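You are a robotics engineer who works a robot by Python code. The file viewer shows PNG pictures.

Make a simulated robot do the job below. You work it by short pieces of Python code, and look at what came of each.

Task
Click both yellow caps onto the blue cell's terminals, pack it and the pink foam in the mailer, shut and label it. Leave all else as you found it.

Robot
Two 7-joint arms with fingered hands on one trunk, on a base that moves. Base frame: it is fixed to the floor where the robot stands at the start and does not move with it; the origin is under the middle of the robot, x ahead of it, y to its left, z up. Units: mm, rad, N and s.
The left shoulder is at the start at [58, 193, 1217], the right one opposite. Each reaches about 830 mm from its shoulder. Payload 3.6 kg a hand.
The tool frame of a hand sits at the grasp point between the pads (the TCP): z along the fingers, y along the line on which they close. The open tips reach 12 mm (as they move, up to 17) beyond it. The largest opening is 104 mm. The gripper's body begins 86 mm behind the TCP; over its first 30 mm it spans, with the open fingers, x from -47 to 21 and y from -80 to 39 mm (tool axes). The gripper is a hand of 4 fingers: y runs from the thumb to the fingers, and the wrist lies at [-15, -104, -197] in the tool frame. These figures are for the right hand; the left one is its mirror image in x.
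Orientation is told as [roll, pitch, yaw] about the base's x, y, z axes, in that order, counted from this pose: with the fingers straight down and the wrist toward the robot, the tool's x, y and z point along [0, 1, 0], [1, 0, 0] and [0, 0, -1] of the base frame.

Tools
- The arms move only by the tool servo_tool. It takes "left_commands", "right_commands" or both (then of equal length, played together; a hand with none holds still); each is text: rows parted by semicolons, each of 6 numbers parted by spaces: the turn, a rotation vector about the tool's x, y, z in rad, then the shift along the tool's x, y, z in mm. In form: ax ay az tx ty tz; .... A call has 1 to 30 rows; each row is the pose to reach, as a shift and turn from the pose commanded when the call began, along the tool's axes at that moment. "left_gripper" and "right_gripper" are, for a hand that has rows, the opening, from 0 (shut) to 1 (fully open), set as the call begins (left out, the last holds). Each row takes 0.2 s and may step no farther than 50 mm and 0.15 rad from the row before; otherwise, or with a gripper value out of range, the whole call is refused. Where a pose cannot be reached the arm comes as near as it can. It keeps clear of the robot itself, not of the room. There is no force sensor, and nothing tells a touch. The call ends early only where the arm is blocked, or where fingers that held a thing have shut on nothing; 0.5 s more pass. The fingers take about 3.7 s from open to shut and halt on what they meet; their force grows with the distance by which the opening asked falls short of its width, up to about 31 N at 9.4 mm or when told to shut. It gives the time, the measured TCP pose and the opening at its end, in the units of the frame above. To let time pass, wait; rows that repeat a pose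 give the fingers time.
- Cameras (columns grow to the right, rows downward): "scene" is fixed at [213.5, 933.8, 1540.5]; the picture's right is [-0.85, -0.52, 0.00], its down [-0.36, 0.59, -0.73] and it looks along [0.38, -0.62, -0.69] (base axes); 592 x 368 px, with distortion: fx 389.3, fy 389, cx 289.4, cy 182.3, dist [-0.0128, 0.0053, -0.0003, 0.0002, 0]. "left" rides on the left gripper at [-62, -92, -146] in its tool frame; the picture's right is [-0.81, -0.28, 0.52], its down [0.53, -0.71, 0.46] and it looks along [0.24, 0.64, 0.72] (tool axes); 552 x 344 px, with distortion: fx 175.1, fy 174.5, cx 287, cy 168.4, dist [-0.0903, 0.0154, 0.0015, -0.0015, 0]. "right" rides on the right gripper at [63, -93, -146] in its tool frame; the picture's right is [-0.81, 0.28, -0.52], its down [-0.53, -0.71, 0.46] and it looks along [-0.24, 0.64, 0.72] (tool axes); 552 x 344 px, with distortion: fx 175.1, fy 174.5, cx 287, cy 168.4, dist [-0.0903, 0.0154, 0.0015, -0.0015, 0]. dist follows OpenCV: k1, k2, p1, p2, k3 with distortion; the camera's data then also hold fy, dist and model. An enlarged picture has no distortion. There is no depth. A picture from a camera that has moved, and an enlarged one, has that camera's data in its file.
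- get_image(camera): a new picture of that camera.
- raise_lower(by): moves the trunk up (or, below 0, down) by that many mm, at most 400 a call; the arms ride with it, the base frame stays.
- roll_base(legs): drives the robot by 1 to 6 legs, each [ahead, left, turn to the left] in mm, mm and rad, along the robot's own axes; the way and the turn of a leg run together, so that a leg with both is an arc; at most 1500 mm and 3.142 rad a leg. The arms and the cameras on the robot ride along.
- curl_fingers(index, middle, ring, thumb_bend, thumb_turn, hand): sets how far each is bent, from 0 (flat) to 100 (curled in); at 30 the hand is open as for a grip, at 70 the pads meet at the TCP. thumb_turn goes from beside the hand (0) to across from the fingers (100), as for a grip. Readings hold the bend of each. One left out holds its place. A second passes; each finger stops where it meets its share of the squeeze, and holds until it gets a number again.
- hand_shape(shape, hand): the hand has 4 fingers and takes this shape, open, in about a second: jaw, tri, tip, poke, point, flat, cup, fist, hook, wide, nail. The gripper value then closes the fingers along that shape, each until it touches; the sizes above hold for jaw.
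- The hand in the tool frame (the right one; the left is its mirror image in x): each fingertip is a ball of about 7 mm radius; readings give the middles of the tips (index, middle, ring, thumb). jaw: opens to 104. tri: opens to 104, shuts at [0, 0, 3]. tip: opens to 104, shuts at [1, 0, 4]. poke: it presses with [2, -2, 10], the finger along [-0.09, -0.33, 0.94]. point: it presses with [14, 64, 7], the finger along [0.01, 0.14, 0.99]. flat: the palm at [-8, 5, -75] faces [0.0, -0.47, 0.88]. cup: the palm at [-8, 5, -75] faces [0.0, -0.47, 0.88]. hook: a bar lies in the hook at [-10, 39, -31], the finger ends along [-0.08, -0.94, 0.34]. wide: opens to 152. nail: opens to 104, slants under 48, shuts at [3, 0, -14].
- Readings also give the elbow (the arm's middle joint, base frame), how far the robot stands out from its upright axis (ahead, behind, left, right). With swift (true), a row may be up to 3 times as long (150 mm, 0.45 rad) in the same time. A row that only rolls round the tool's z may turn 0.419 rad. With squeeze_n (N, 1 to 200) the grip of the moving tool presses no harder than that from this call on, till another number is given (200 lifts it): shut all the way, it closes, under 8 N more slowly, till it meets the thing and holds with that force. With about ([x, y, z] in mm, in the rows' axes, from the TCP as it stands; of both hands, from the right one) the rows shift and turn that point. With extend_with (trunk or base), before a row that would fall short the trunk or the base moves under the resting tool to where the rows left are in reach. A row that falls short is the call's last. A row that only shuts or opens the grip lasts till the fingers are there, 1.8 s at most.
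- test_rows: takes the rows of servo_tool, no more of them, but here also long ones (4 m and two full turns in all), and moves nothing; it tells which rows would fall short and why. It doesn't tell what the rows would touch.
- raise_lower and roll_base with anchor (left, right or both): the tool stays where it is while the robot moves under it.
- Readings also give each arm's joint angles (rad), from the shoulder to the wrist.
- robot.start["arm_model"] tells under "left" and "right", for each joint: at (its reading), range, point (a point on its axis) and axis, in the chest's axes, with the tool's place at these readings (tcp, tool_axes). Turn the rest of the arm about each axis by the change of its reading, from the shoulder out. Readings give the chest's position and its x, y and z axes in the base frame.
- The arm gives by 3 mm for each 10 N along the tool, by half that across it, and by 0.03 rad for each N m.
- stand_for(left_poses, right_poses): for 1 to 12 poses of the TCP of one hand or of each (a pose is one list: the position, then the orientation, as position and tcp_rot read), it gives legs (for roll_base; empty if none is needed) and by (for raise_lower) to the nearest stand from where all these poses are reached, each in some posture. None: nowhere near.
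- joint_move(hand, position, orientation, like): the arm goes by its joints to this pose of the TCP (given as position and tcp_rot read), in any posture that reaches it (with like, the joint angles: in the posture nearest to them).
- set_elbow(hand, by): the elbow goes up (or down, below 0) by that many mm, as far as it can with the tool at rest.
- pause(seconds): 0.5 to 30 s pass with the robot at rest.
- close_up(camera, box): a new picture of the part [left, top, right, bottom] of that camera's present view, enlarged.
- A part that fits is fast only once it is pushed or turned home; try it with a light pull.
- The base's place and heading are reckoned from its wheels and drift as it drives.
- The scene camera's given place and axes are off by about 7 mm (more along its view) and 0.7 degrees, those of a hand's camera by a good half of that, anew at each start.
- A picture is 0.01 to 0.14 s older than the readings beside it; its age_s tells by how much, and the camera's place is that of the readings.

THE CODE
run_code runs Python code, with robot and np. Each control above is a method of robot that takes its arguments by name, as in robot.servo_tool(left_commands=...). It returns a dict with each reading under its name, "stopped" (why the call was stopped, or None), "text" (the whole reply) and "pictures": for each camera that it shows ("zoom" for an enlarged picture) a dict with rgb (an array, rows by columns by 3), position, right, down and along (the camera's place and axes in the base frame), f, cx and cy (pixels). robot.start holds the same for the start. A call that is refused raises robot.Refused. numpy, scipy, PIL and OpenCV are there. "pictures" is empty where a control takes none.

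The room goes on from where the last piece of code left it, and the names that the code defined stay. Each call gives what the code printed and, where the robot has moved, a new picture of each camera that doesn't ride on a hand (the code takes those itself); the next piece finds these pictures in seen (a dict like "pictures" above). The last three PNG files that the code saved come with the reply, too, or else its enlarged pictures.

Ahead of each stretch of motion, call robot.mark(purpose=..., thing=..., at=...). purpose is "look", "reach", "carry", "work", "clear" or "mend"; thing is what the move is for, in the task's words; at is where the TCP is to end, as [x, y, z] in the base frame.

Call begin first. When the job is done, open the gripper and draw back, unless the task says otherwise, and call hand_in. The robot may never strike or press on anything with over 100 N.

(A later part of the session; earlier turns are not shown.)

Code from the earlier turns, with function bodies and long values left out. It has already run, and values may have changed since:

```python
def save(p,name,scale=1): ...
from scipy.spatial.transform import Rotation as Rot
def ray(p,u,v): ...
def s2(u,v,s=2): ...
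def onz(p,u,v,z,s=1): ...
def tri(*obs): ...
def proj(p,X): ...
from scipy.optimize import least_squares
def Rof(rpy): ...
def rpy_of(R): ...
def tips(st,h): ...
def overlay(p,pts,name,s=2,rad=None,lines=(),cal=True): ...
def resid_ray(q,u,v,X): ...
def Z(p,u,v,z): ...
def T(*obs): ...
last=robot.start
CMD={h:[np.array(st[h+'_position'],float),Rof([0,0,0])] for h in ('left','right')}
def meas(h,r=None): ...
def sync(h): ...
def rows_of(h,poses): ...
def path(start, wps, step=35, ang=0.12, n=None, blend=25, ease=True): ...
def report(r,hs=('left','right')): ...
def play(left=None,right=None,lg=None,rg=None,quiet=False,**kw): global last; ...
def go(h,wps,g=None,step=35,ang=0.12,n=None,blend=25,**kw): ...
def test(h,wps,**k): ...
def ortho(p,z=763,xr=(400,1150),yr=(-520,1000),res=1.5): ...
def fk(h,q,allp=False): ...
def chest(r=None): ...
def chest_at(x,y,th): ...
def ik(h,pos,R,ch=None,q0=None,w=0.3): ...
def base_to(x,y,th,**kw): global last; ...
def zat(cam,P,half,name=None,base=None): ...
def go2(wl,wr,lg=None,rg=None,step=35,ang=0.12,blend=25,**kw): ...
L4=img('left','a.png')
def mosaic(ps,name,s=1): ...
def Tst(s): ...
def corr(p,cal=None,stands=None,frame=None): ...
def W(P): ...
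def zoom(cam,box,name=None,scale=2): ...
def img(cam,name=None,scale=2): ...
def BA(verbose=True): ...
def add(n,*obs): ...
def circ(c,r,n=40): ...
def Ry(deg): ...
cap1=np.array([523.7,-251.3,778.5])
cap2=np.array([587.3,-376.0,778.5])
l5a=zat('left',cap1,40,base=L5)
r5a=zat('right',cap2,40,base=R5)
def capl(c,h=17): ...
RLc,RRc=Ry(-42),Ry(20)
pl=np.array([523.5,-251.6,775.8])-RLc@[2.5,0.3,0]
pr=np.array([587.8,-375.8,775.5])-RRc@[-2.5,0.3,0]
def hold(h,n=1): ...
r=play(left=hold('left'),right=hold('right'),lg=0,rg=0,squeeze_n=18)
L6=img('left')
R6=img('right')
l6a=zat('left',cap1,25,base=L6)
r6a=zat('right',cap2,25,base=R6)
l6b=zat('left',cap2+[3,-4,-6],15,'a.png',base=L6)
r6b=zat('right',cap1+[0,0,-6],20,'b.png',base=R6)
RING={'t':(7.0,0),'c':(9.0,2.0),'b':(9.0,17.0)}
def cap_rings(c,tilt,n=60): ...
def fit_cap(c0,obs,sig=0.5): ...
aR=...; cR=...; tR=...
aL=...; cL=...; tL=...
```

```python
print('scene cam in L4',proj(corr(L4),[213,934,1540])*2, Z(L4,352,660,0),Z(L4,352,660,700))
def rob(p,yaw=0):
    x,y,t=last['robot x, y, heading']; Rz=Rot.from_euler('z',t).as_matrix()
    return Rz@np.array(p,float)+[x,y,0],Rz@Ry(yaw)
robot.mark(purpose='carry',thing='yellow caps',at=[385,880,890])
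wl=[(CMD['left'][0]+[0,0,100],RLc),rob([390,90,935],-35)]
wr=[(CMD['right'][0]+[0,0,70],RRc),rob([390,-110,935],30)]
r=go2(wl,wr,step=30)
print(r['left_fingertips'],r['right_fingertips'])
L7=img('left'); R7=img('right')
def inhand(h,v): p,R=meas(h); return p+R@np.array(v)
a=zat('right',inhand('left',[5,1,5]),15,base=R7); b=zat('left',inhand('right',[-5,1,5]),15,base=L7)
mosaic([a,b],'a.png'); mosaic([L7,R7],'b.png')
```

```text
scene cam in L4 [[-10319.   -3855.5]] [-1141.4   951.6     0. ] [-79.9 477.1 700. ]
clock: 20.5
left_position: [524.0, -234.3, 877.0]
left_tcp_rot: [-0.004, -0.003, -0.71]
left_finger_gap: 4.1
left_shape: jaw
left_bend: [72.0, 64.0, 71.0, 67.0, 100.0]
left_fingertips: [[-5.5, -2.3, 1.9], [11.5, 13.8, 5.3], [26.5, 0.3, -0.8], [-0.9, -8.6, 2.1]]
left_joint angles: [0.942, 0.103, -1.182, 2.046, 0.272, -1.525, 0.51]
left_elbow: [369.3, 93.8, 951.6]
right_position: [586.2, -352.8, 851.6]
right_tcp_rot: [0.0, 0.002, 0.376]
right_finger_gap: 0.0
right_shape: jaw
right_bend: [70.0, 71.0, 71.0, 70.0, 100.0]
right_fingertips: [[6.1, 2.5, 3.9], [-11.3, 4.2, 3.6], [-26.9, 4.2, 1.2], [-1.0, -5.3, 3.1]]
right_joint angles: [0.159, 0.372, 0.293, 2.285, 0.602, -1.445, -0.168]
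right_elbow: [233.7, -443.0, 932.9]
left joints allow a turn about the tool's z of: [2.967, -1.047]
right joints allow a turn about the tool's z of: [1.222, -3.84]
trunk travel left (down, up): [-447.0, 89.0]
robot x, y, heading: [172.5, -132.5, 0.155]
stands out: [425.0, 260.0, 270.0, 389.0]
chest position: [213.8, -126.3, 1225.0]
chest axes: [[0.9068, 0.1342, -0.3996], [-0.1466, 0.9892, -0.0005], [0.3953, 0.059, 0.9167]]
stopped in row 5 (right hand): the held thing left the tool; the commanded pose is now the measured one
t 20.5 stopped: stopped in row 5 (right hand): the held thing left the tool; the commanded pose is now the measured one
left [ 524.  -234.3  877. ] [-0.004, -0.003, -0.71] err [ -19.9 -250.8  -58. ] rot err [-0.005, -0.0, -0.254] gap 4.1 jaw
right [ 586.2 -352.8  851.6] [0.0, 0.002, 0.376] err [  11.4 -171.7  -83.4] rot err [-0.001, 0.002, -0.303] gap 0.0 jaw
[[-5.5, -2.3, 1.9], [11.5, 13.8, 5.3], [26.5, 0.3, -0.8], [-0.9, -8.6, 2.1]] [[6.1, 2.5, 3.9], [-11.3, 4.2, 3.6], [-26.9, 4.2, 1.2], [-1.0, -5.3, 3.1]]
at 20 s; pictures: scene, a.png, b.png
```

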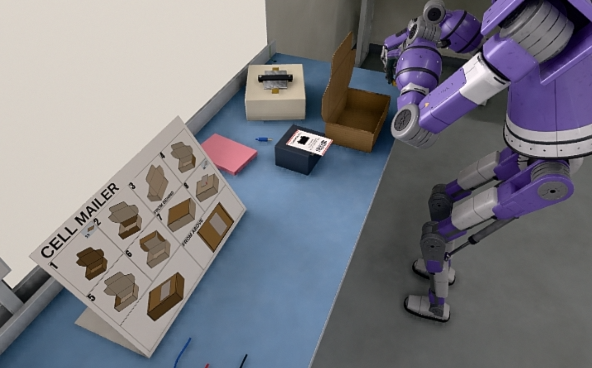

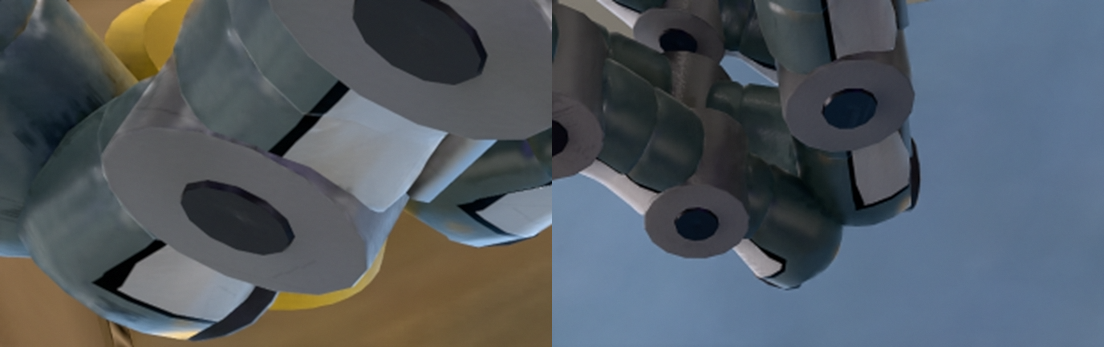

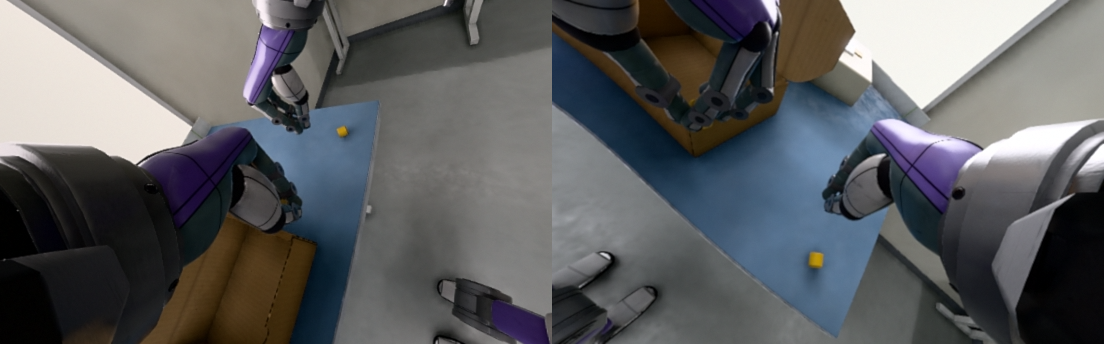

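```python
sync('left'); sync('right')
_play=play
def play(*a,**k):
    r=_play(*a,**k)
    if r['stopped'] and 'measured' in r['stopped']: sync('left'); sync('right')
    return r
c2,e=tri((corr(L7),342,131),(corr(R7),815-552,260)); print(c2,e)
l7a=zat('left',c2,12,base=L7); r7a=zat('right',c2,15,base=R7)
mosaic([l7a,r7a],'a.png')
r7b=zat('right',inhand('left',[8,1,3]),35,'b.png',base=R7); l7b=zat('left',inhand('left',[8,1,3]),28,'c.png',base=L7)
```

```text
[ 555.9 -399.5  779.1] [0.9, 0.9]
at 20 s; pictures: a.png, b.png, c.png
```

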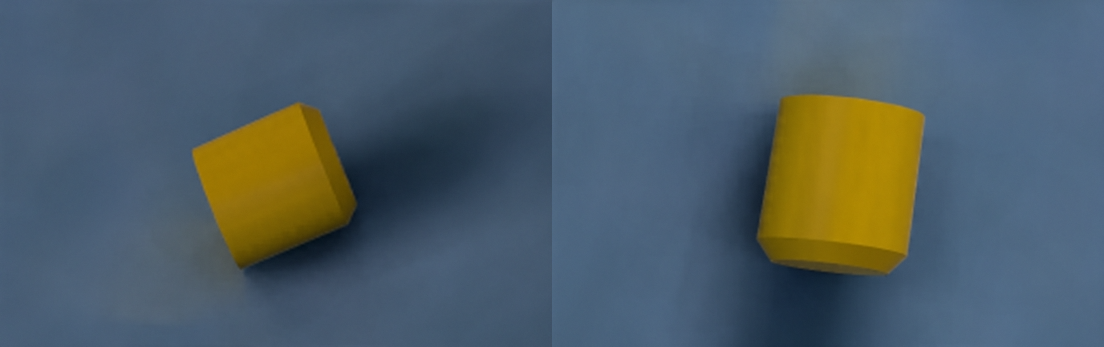

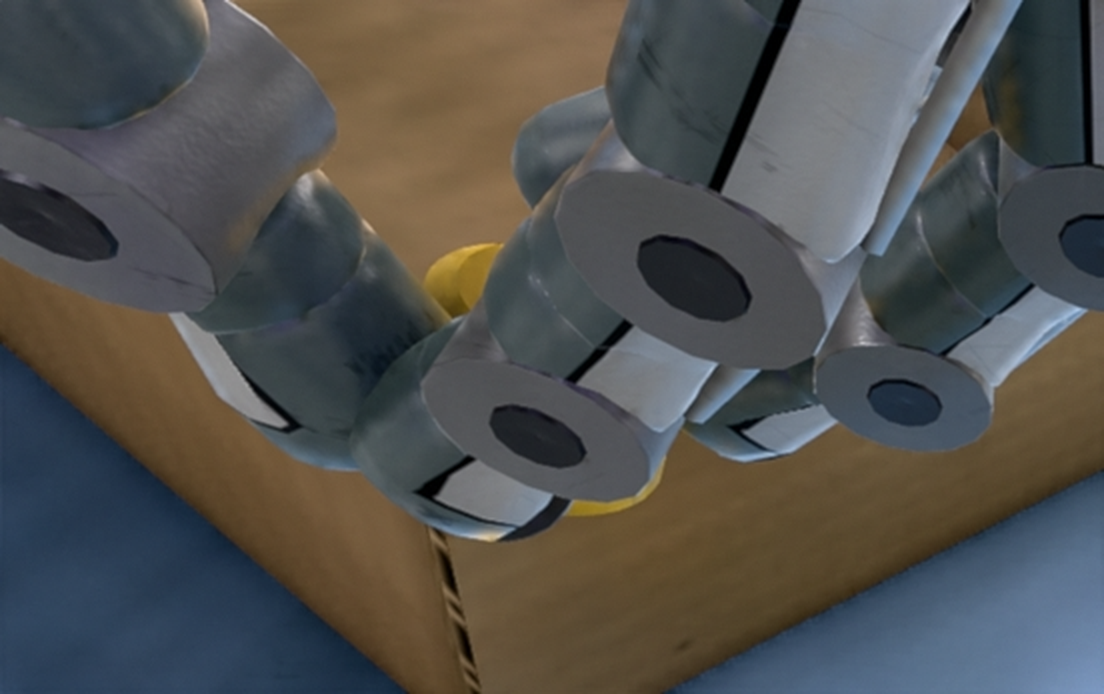

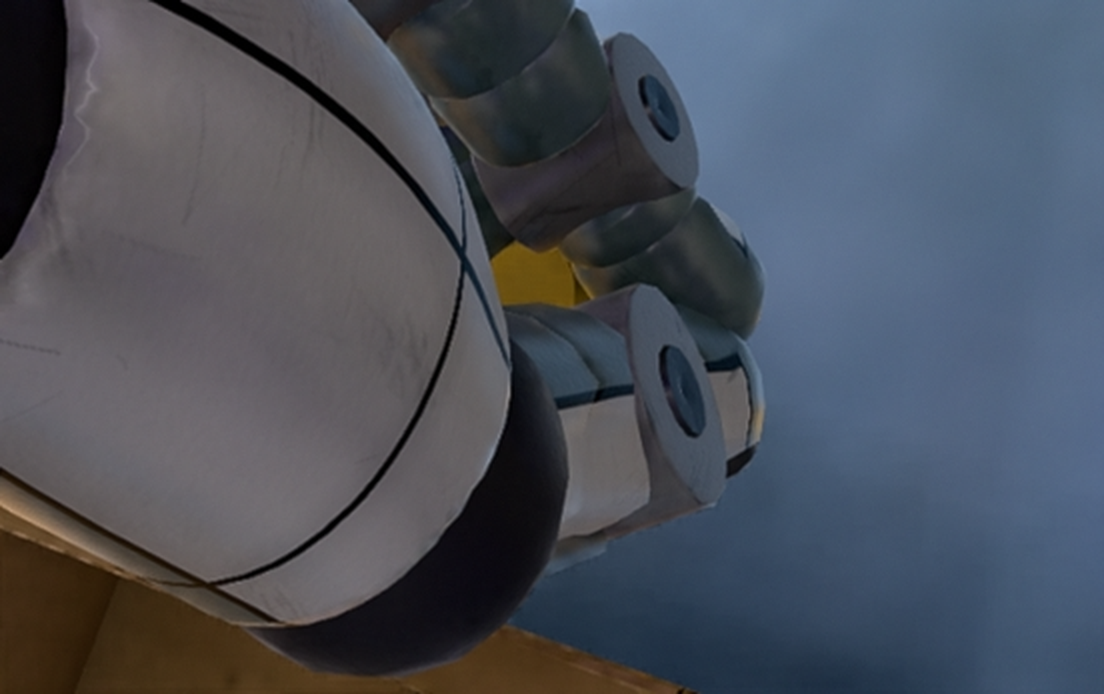

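```python
cL,tL,aL=fit_cap(inhand('left',[11,0,-2]),[(r7b,{'c':[(424,285),(440,258),(470,246)],'t':[(461,285),(466,260),(468,303)],'b':[(570,516),(610,513),(645,498),(662,470)]}),(l7b,{'t':[(572,266),(575,285),(574,302)]})])
p,R=meas('left'); print(R.T@(cL-p),(R.T@aL).round(3).tolist())
overlay(r7b,[],'a.png',lines=cap_rings(cL,tL).values())
# lying cap
def fit_lying(obs,c0):
    rays=[(k,ray(corr(p),u,v)) for p,d in obs for k,pts in d.items() for u,v in pts]
    def f(x):
        a=np.array([np.cos(x[3]),np.sin(x[3]),0]); c=x[:3]+8.5*a; r=[]
        for k,(o,d) in rays:
            if k=='s':
                n=np.cross(a,d); r.append(abs((o-c)@n)/np.linalg.norm(n)-9); continue
            rad,h=RING[k]; th=np.linspace(0,2*np.pi,720); b=np.cross([0,0,1],a)
            P=c-a*h+rad*(np.outer(np.cos(th),b)+np.outer(np.sin(th),[0,0,1]))-o
            r.append(np.linalg.norm(np.cross(P,d),axis=1).min())
        return np.array(r+[(x[2]-770.5)/3])
    s=least_squares(f,c0); print(s.x[:3],np.degrees(s.x[3]),s.fun.round(1)); return s.x
xl=fit_lying([(l7a,{'s':[(220,138),(280,111),(270,256),(330,231)],'b':[(193,152),(241,269),(212,208)],'c':[(301,104),(320,170),(342,226)]}),
           (r7a,{'s':[(222,125),(209,215),(370,150),(359,235)],'b':[(229,98),(373,115),(300,96)],'c':[(206,238),(280,237),(355,254)]})],[556,-402,770.5,np.radians(-165)])
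```

```text
top [ 529.3 -229.2  882. ] axis [0.189, -0.028, 0.982] bottom [ 526.1 -228.8  865.3] offs [-0.2  0.1 -0.2  0.2 -0.1  0.2] rms 0.31
[ 7.3  0.7 -5. ] [0.098, 0.165, -0.982]
[ 558.7 -403.3  771.6] -146.01635379932222 [-0.1  0.  -0.4 -0.4  0.   0.1  0.1  0.1  0.6  0.8  0.3 -0.  -0.   0.
  0.4  0.   0.5  0.4  0.2  0.1  0.4]
at 20 s; pictures: a.png
```

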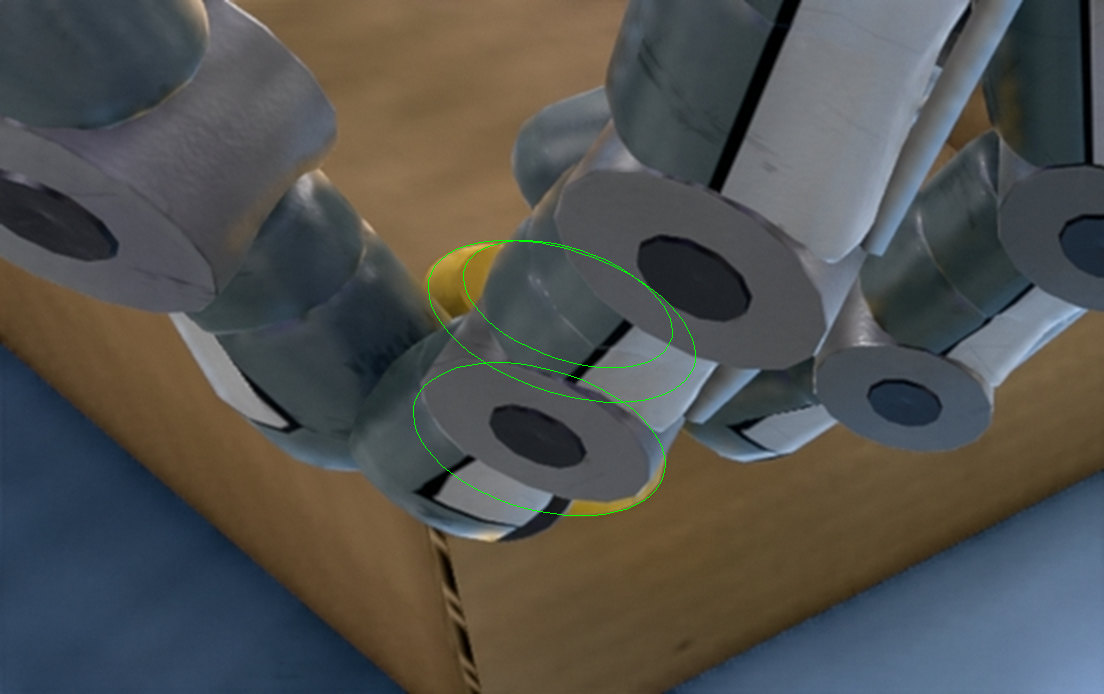

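```python
robot.mark(purpose='mend',thing='yellow cap',at=[524,-255,776])
r=go('left',[([524,-252,850],RLc),([524,-255,790],RLc),([524,-255,775.3],RLc)],step=28,blend=10)
print(r['left_fingertips'])
r=play(left=hold('left'),lg=0.24)
print(r['left_fingertips'],r['left_bend'])
L8=img('left'); R8=img('right')
r8=zat('right',inhand('left',[6,0,5]),20,'a.png',base=R8); l8=zat('left',inhand('left',[6,0,5]),25,'b.png',base=L8)
```

```text
t 22.0 stopped: None
left [ 522.9 -255.4  775.7] [0.0, 0.002, -0.736] err [-1.1 -0.4  0.4] rot err [0.001, 0.001, -0.003] gap 1.0 jaw
[[-3.8, -7.4, -0.1], [11.2, 14.0, 7.1], [26.8, -0.1, 0.0], [2.7, -11.0, 1.9]]
t 23.3 stopped: None
left [ 523.4 -253.6  776.1] [0.0, 0.004, -0.736] err [-0.6  1.4  0.8] rot err [0.003, 0.003, -0.003] gap 25.5 jaw
[[-5.8, 20.3, 4.0], [11.1, 20.6, 3.9], [28.3, 21.0, 0.1], [1.3, -21.5, 3.0]] [60.0, 60.0, 60.0, 61.0, 100.0]
at 23 s; pictures: scene, a.png, b.png
```

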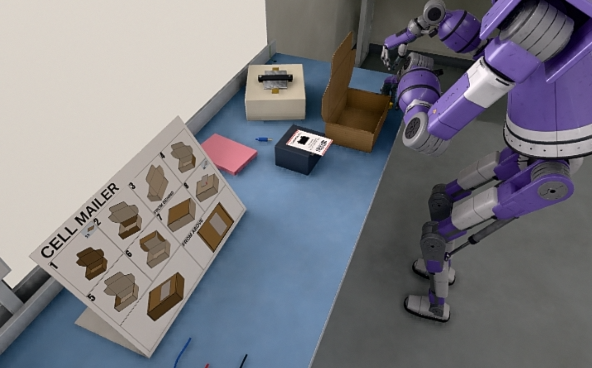

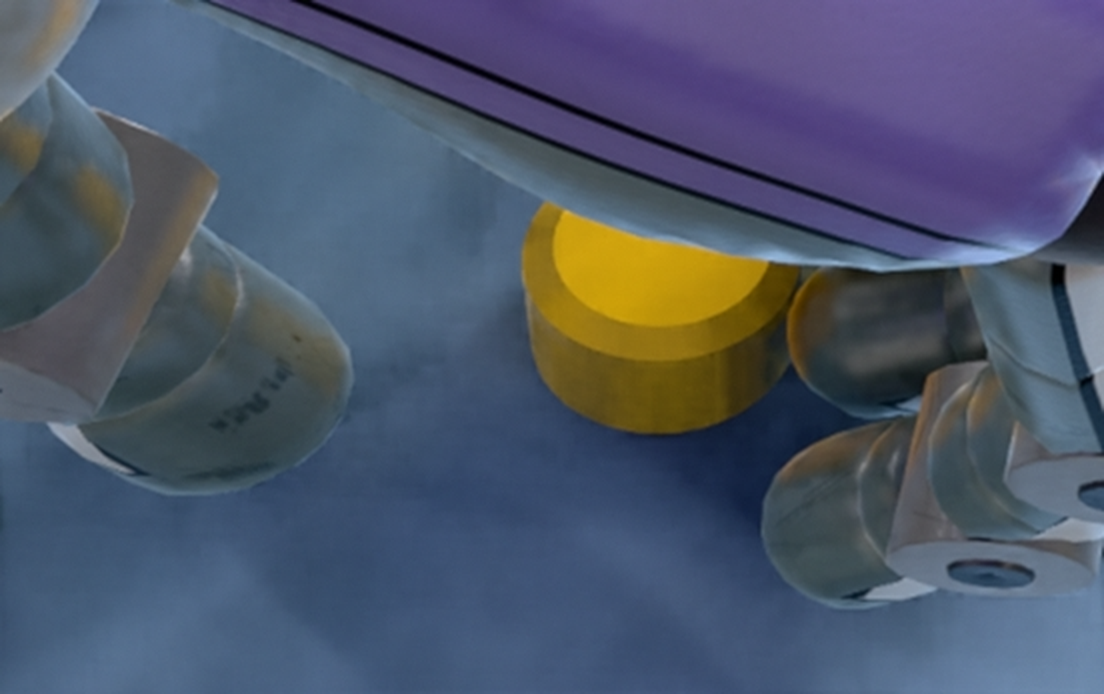

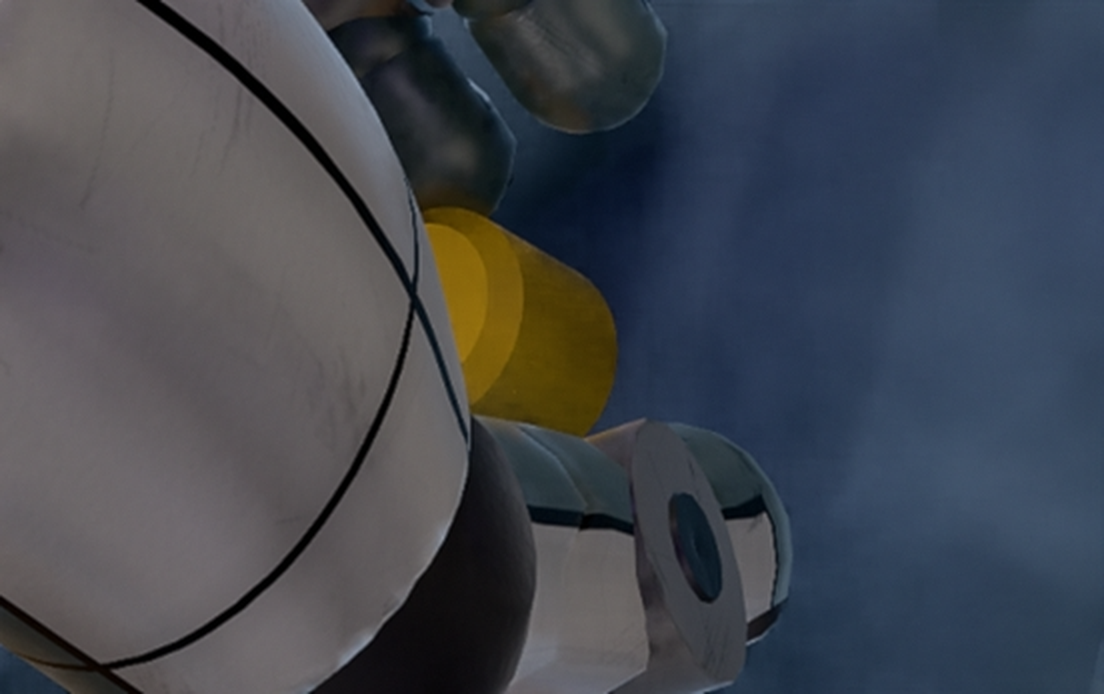

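```python
cL,tL,aL=fit_cap(inhand('left',[11,4,-2]),[(r8,{'t':[(553,245),(570,290),(610,316),(660,326),(715,315),(755,285)],'c':[(523,260),(540,310),(590,347),(660,361),(730,346),(785,305)],'b':[(538,365),(580,415),(650,434),(720,421),(775,380)]}),
 (l8,{'t':[(440,225),(472,245),(487,290),(478,335)],'c':[(450,207),(495,225),(522,290),(510,355),(478,395)],'b':[(595,287),(616,340),(610,392),(590,428)]})])
p,R=meas('left'); print(R.T@(cL-p))
cb=cL-8*aL
tgt=np.array([cb[0],cb[1],775.3])-RLc@[2.0,0.6,0]
err=p-CMD['left'][0]
r=go('left',[(tgt-err*0.7,RLc)],step=7)
r=play(left=hold('left'),lg=0.082,squeeze_n=7)
print(r['left_fingertips'],r['left_bend'])
L8=img('left'); R8=img('right')
r8=zat('right',inhand('left',[2,0,5]),20,'a.png',base=R8); l8=zat('left',inhand('left',[2,0,5]),25,'b.png',base=L8)
```

```text
top [ 535.6 -247.5  778. ] axis [-0.001, 0.011, 1.0] bottom [ 535.6 -247.6  761. ] offs [-0.3 -0.1 -0.1  0.3  0.1  0.1] rms 0.52
[12.7  4.9 -1.9]
t 24.1 stopped: None
left [ 534.5 -248.2  774. ] [0.0, 0.004, -0.736] err [ 0.3  1.4 -0.7] rot err [0.003, 0.003, -0.003] gap 25.4 jaw
t 25.3 stopped: None
left [ 534.3 -248.1  773.8] [0.0, 0.004, -0.736] err [ 0.1  1.5 -0.9] rot err [0.003, 0.003, -0.003] gap 12.8 jaw
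[[-5.7, 11.8, 3.5], [10.7, 12.3, 4.0], [28.7, 8.3, -0.2], [-0.1, -13.7, 1.5]] [67.0, 65.0, 69.0, 65.0, 100.0]
at 25 s; pictures: scene, a.png, b.png
```

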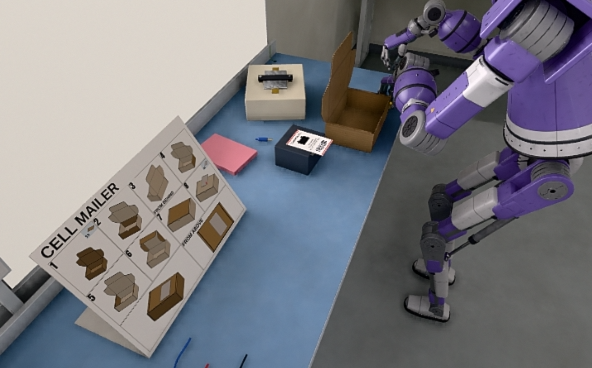

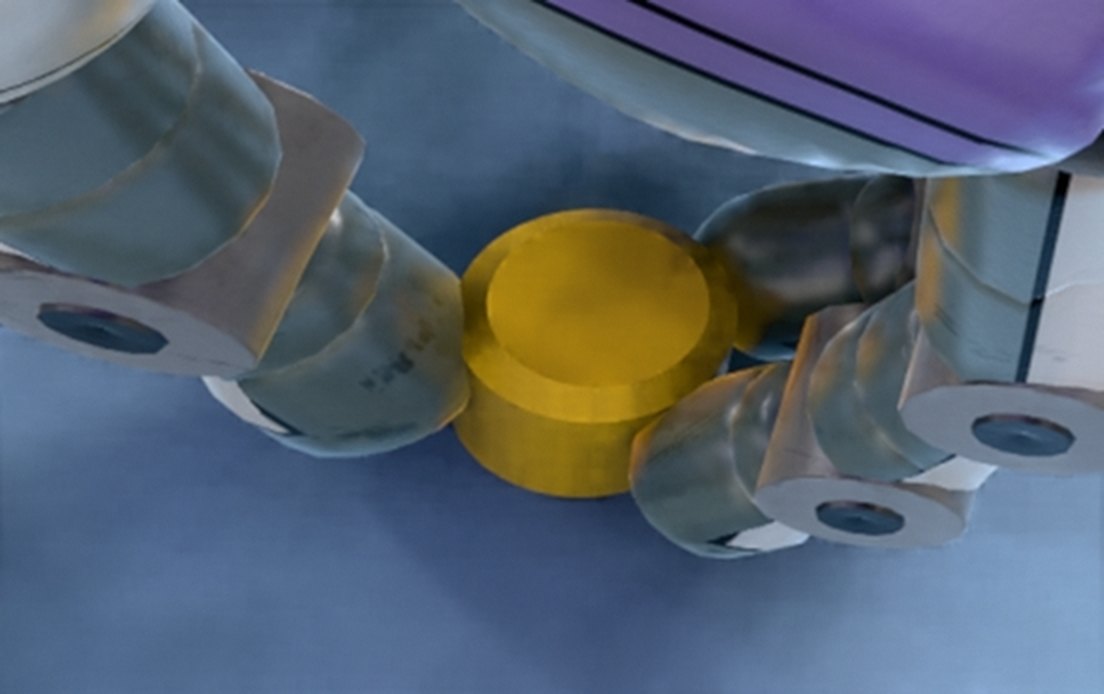

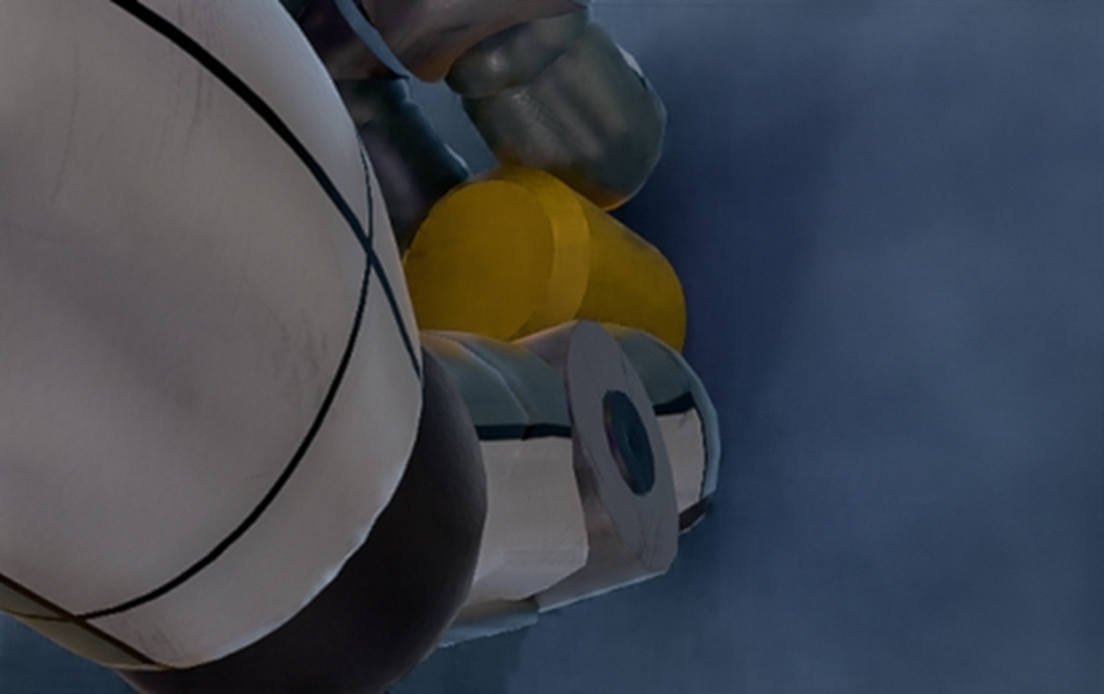

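```python
robot.mark(purpose='mend',thing='yellow cap',at=[559,-403,773])
def shape(h,s):
    global last
    last=robot.hand_shape(shape=s,hand=h); print(last[h+'_fingertips'],last[h+'_bend'],last[h+'_finger_gap']); return last
r=shape('right','tip'); print(r['left_fingertips'],r['clock'])
L9=img('left'); l9=zat('left',inhand('right',[0,0,-30]),60,base=L9)
overlay(l9,tips(r,'right'),'a.png',rad=7)
s9=zat('scene',inhand('right',[0,0,-30]),32,'b.png')
```

```text
[[0.2, 54.1, 3.3], [-9.3, -5.8, -43.9], [-25.0, -8.1, -54.5], [0.2, -58.4, 1.8]] [32.0, 91.0, 94.0, 33.0, 97.0] 95.6
[[-5.7, 11.8, 3.5], [10.7, 12.3, 4.0], [28.7, 8.3, -0.2], [0.0, -13.4, 2.6]] 26.2
at 27 s; pictures: scene, a.png, b.png
```

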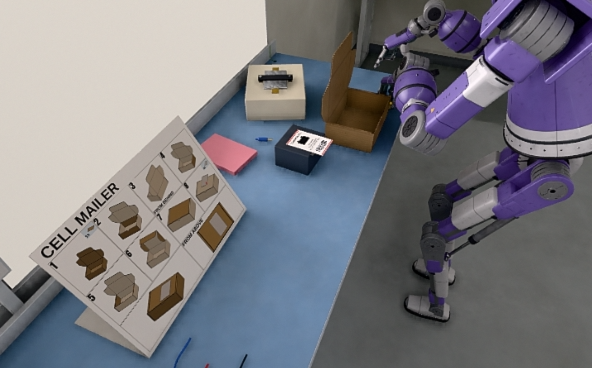

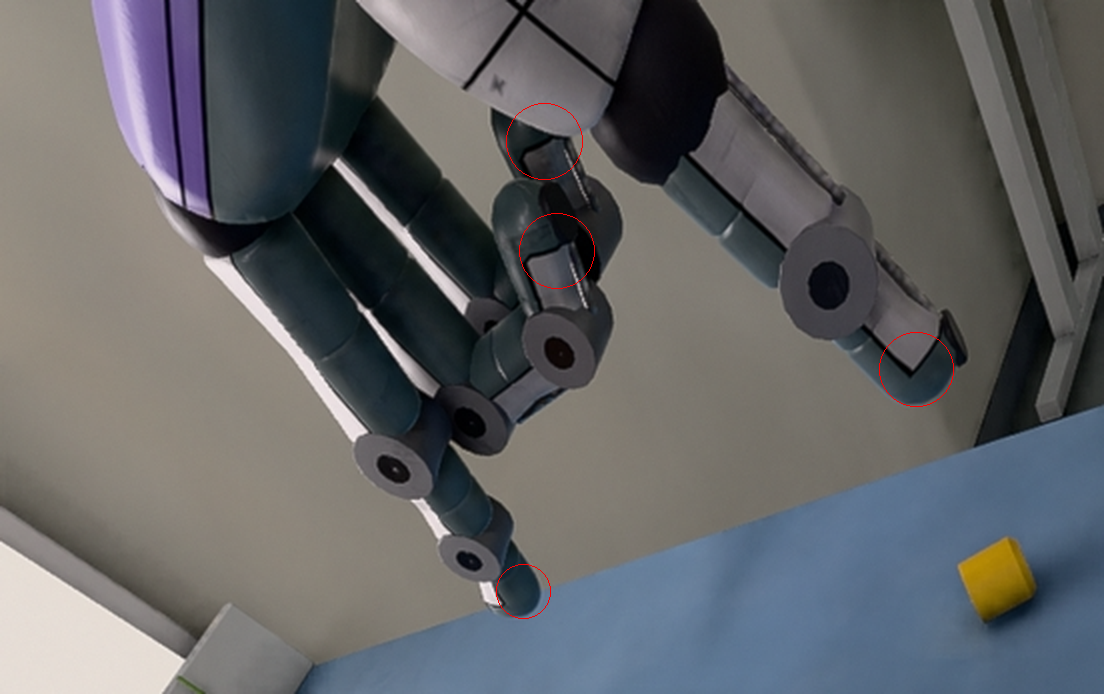

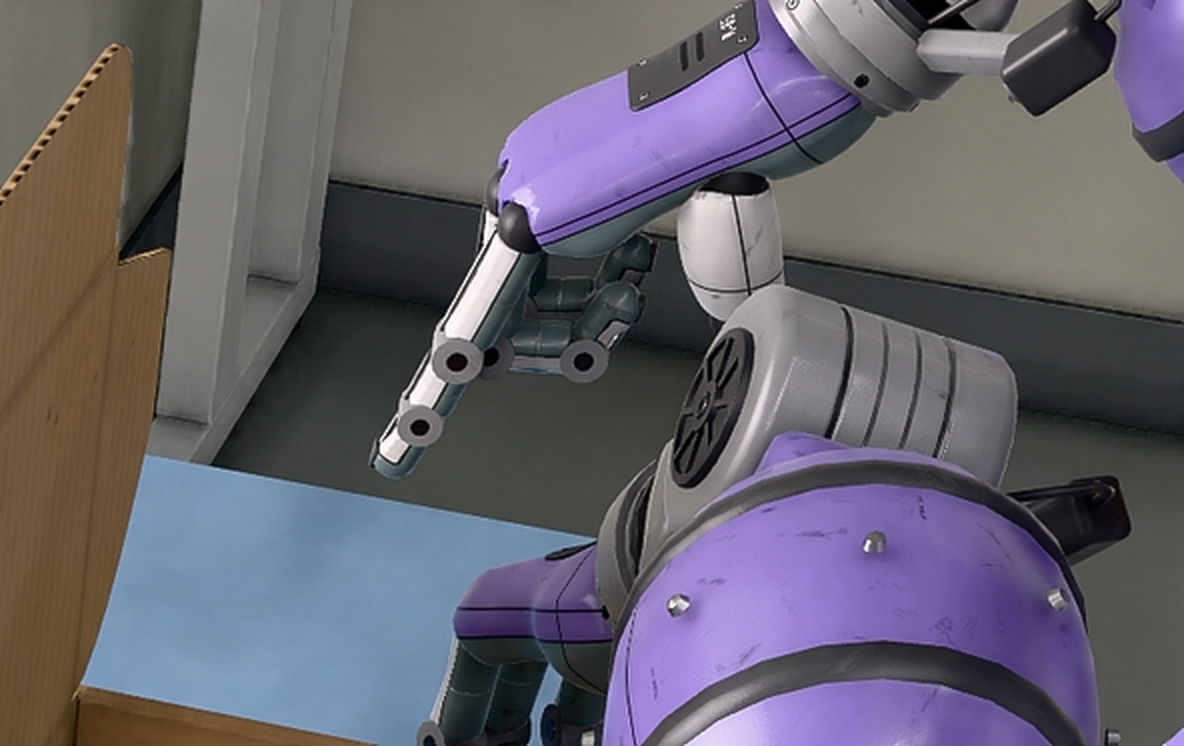

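```python
def Rt(R,ax,deg): return R@Rot.from_euler(ax,np.radians(deg)).as_matrix()
Rp=Rt(Ry(124),'y',-45); Re=Rt(Ry(40),'y',45)
d=np.array([.829,.559,0]); print(Rp.round(2).tolist(), (Re@Rp.T@d).round(3).tolist())
cc=np.array([558.7,-403.3,770.5]); tipc=np.array([0.5,0,3.5])
pp=cc-Rp@tipc
test('right',[([575,-400,840],Rt(Ry(80),'y',-20)),(pp+[0,0,28],Rp),(pp,Rp),(pp+[0,0,25],Rp),(pp+[30,0,25],Re),(pp+[30,0,0],Re)],ang=.14)
q=None
for P,R in [(pp,Rp),(pp+[30,0,0],Re)]:
    q,e,pts=ik('right',P,R,q0=q); print(q.round(2).tolist(),round(e,1),pts[3],pts[5],P+R@[63,-93,-146])
```

```text
[[-0.59, -0.56, 0.59], [-0.4, 0.83, 0.4], [-0.71, 0.0, -0.71]] [-0.0, -0.0, -1.0]
every row is in reach
right fingertips at the last pose, as now bent (base frame): [[628.0, -368.0, 773.0], [610.0, -439.0, 801.0], [619.0, -454.0, 796.0], [541.0, -443.0, 773.0]]
[-1.15, 1.86, 0.38, 1.62, 0.32, 0.76, -0.6] 0.0 [ 402.8 -594.6 1191. ] [ 508.5 -563.1  923.4] [ 486.4 -564.2  832. ]
[-1.15, 2.33, -0.0, 1.28, 0.9, 1.08, 1.3] 16.5 [ 506.1 -508.9 1189.9] [ 595.2 -576.7  922.9] [ 553.4 -509.2  921.1]
at 27 s; pictures: scene
```

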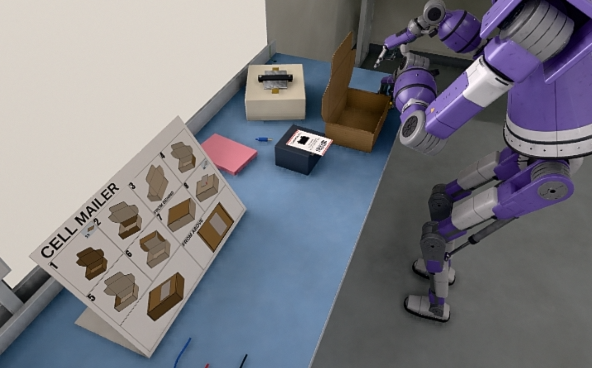

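```python
def follow(h,wps,ch=None,start=None,q=None,every=3,**k):
    ps=path(start or CMD[h],wps,**k); worst=0
    for i,(P,R) in enumerate(ps):
        q,e,pts=ik(h,P,R,ch,q0=q); worst=max(worst,e)
        if every and (i%every==0 or i==len(ps)-1): print(i,P,q.round(2).tolist(),round(e,1),'elbow',pts[3],'wrist',pts[5])
    return q,worst
follow('right',[([575,-400,840],Rt(Ry(80),'y',-20)),(pp+[0,0,28],Rp),(pp,Rp),(pp+[0,0,25],Rp),(pp+[30,0,25],Re),(pp+[30,0,0],Re)],ang=.14)
```

```text
0 [ 585.5 -355.8  850.9] [0.14, 0.39, 0.29, 2.28, 0.64, -1.42, -0.23] 0.0 elbow [ 230.2 -449.5  934.9] wrist [ 494.1 -411.  1047.4]
3 [ 581.1 -374.1  846.4] [0.05, 0.53, 0.35, 2.21, 0.93, -1.28, -0.66] 0.0 elbow [ 218.4 -490.6  959.8] wrist [ 493.5 -447.3 1038.7]
6 [ 576.8 -392.4  841.9] [0.0, 0.64, 0.38, 2.12, 1.19, -1.24, -1.14] 0.0 elbow [ 217.5 -521.   983.4] wrist [ 500.  -481.  1032.4]
9 [ 570.  -401.2  829.3] [-0.04, 0.66, 0.41, 2.0, 1.44, -1.25, -1.71] 0.0 elbow [ 209.9 -527.7  990.9] wrist [ 498.5 -514.6 1008.4]
12 [ 561.4 -403.4  810.9] [-0.02, 0.65, 0.41, 1.82, 1.64, -1.37, -2.3] 0.0 elbow [ 213.3 -524.3  987.1] wrist [ 501.3 -548.2  970.5]
15 [ 557.3 -404.5  790.2] [0.03, 0.65, 0.36, 1.67, 1.7, -1.46, -2.61] 0.0 elbow [ 225.5 -521.8  982.7] wrist [ 508.8 -563.1  940.3]
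18 [ 562.9 -404.5  798.3] [0.09, 0.7, 0.32, 1.66, 1.71, -1.46, -2.16] 0.0 elbow [ 244.2 -529.2  987.4] wrist [ 530.  -561.1  954.6]
21 [ 569.  -404.5  798.3] [0.18, 0.73, 0.26, 1.58, 1.72, -1.46, -1.75] 0.0 elbow [ 267.8 -532.4  990. ] wrist [ 553.6 -563.1  955.3]
24 [ 575.1 -404.5  798.3] [0.28, 0.76, 0.18, 1.47, 1.73, -1.46, -1.37] 0.0 elbow [ 291.3 -532.7  992.3] wrist [ 575.4 -568.9  950. ]
27 [ 581.3 -404.5  798.3] [0.37, 0.77, 0.12, 1.35, 1.74, -1.48, -1.01] 0.0 elbow [ 312.4 -530.5  994.1] wrist [ 592.8 -577.4  939.7]
30 [ 586.8 -404.5  788.9] [0.46, 0.76, 0.05, 1.19, 1.74, -1.49, -0.72] 0.0 elbow [ 330.9 -524.   993.1] wrist [ 603.3 -586.6  917.8]
31 [ 586.9 -404.5  773.3] [0.48, 0.74, 0.03, 1.13, 1.73, -1.49, -0.77] 0.0 elbow [ 336.  -518.1  989.4] wrist [ 603.4 -586.6  902.2]
at 27 s; pictures: none, as the robot has not moved
```

```python
robot.mark(purpose='mend',thing='yellow cap',at=[float(v) for v in pp])
r=go('right',[([575,-400,840],Rt(Ry(80),'y',-20)),(pp+[0,0,22],Rp)],g=0.29,ang=.14)
print(r['right_fingertips'],r['left_fingertips'])
L9=img('left'); R9=img('right')
l9=zat('left',cc+[0,0,10],22,base=L9); r9=zat('right',cc+[0,0,8],28,base=R9)
def lying(c,yaw):
    a=np.array([np.cos(yaw),np.sin(yaw),0]); b=np.cross([0,0,1],a); th=np.linspace(0,2*np.pi,50)
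    return [c+8.5*a-a*h+rad*(np.outer(np.cos(th),b)+np.outer(np.sin(th),[0,0,1])) for rad,h in RING.values()]
overlay(l9,tips(r,'right')[[0,3]],'a.png',rad=7,lines=lying(cc,xl[3])); overlay(r9,tips(r,'right')[[0,3]],'b.png',rad=7,lines=lying(cc,xl[3]))
```

```text
t 30.1 stopped: None
right [ 557.3 -405.7  796.1] [-0.79, -0.002, 2.166] err [ 0.4 -1.2  0.8] rot err [0.004, -0.003, 0.002] gap 29.2 tip
[[0.3, 21.5, 3.6], [-9.2, -4.1, -47.1], [-25.2, -7.6, -54.8], [-1.2, -22.7, 3.1]] [[-5.7, 11.8, 3.5], [9.9, 13.5, 3.9], [28.7, 8.3, -0.2], [1.7, -13.2, 1.6]]
at 30 s; pictures: scene, a.png, b.png
```

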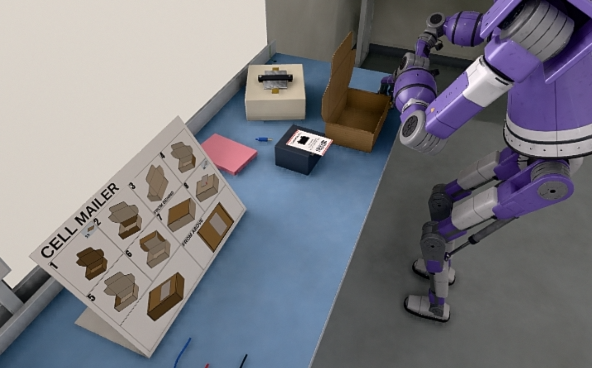

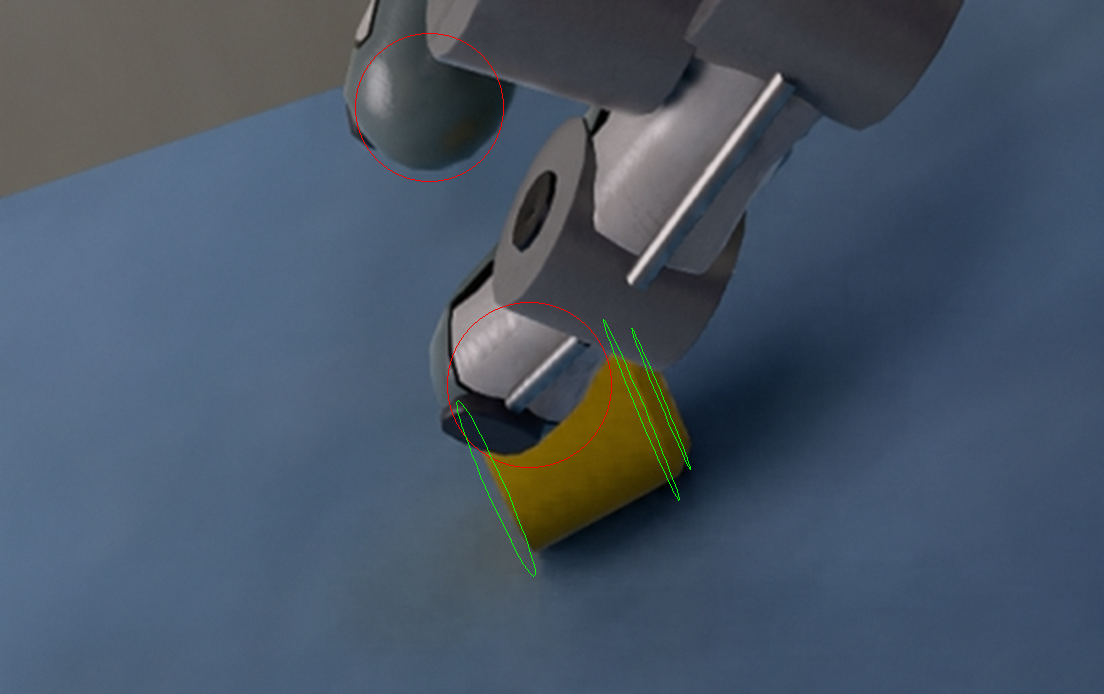

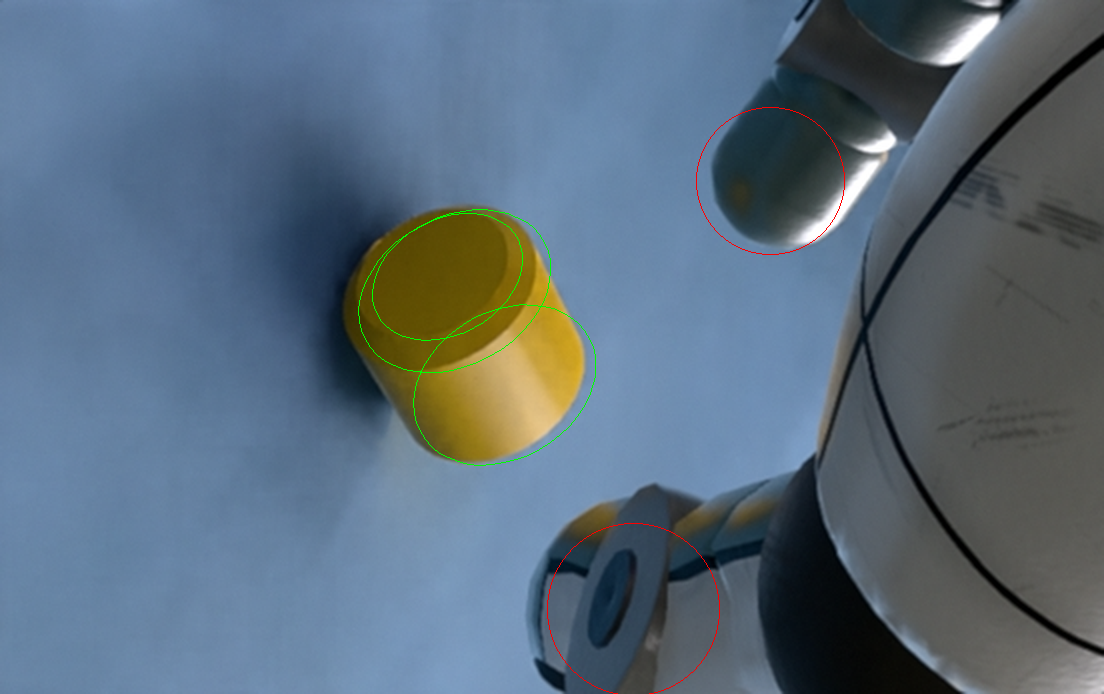

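```python
cc=np.array([558.8,-404.6,770.0]); tipc=np.array([0,0,3.3]); pp=cc-Rp@tipc-[0.3,-0.8,0.6]
r=go('right',[(pp,Rp)],step=10)
r=play(right=hold('right'),rg=0.115,squeeze_n=5)
print(r['right_fingertips'],r['left_fingertips'])
L9=img('left'); R9=img('right')
l9=zat('left',cc+[0,0,5],18,'a.png',base=L9); r9=zat('right',cc+[0,0,3],24,'b.png',base=R9)
```

```text
t 31.2 stopped: None
right [ 557.1 -407.2  773.1] [-0.79, -0.002, 2.164] err [ 0.5 -2.1  1.4] rot err [0.004, -0.003, -0.0] gap 29.2 tip
t 32.5 stopped: None
right [ 556.9 -407.3  773.2] [-0.787, -0.003, 2.162] err [ 0.3 -2.2  1.5] rot err [0.003, 0.0, -0.002] gap 16.4 tip
[[0.5, 15.2, 4.2], [-8.6, -4.4, -51.8], [-24.8, -7.6, -60.9], [0.3, -13.4, 2.6]] [[-5.7, 11.8, 3.5], [9.9, 13.5, 3.9], [28.7, 8.3, -0.2], [0.5, -12.6, 2.9]]
at 33 s; pictures: scene, a.png, b.png
```

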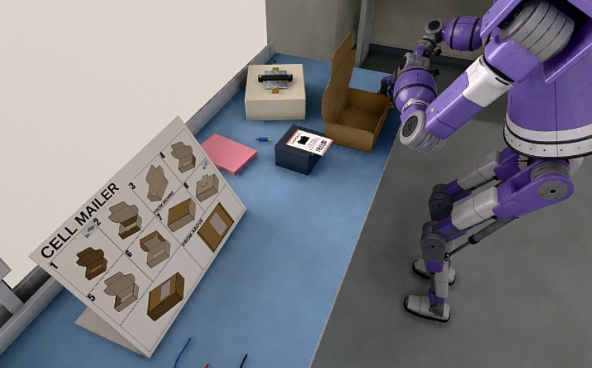

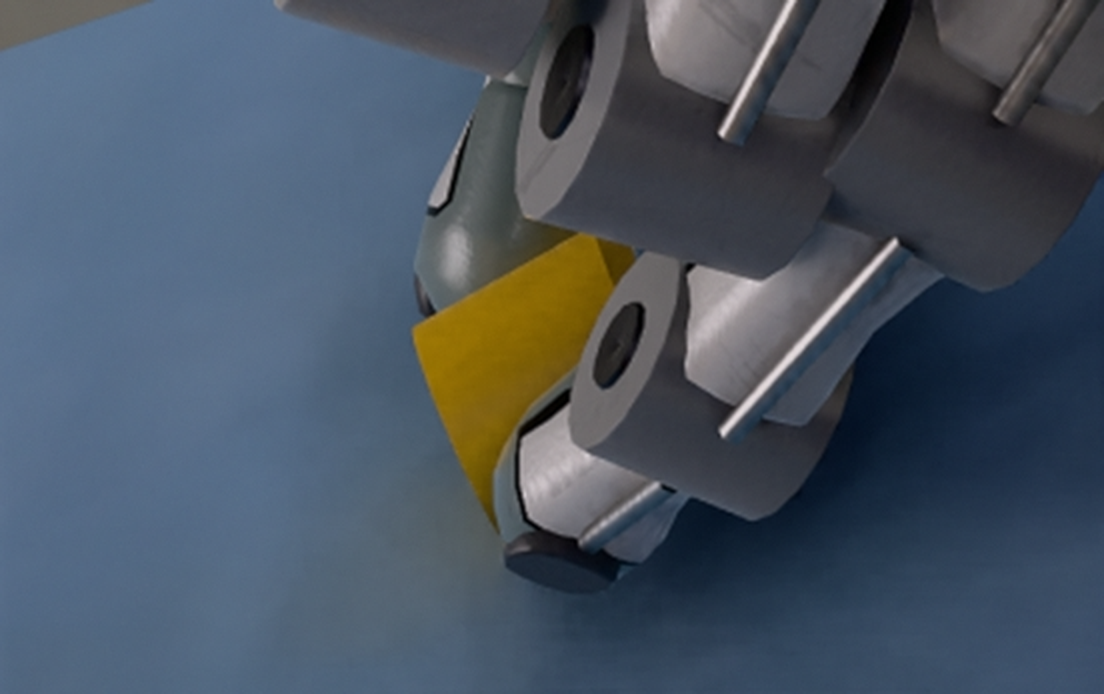

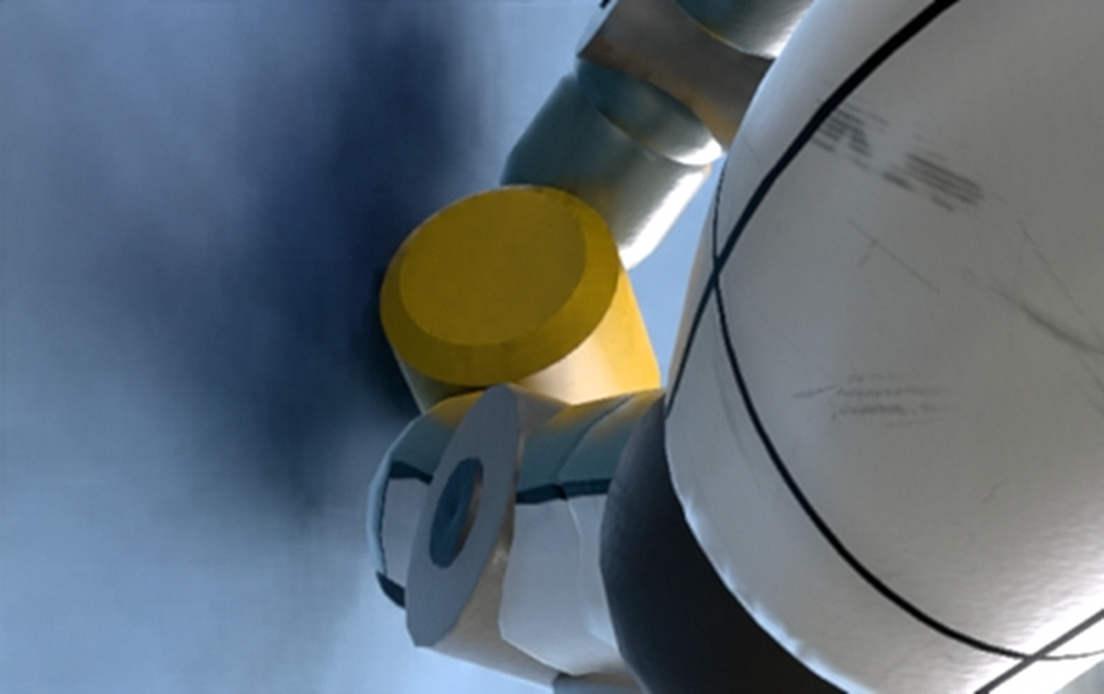

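```python
ce=np.array([585,-395,779.]); pe=ce-Re@tipc
r=go('right',[(pp+[0,0,9],Rp),(pe,Re)],ang=.14,step=10,blend=4)
print(r['right_fingertips'],r['left_fingertips'])
L10=img('left'); R10=img('right')
l10=zat('left',ce,18,'a.png',base=L10); r10=zat('right',ce,24,'b.png',base=R10)
```

```text
t 36.4 stopped: None
right [ 586.9 -398.4  781.2] [0.783, -0.002, 0.698] err [ 0.4 -1.6 -0.1] rot err [-0.001, -0.003, -0.0] gap 15.3 tip
[[0.5, 15.2, 4.2], [-8.8, -2.5, -57.0], [-25.0, -5.2, -63.8], [-0.5, -14.3, 3.4]] [[-5.7, 11.8, 3.5], [11.4, 13.1, 4.2], [28.7, 8.3, -0.2], [0.5, -12.6, 2.9]]
at 36 s; pictures: scene, a.png, b.png
```

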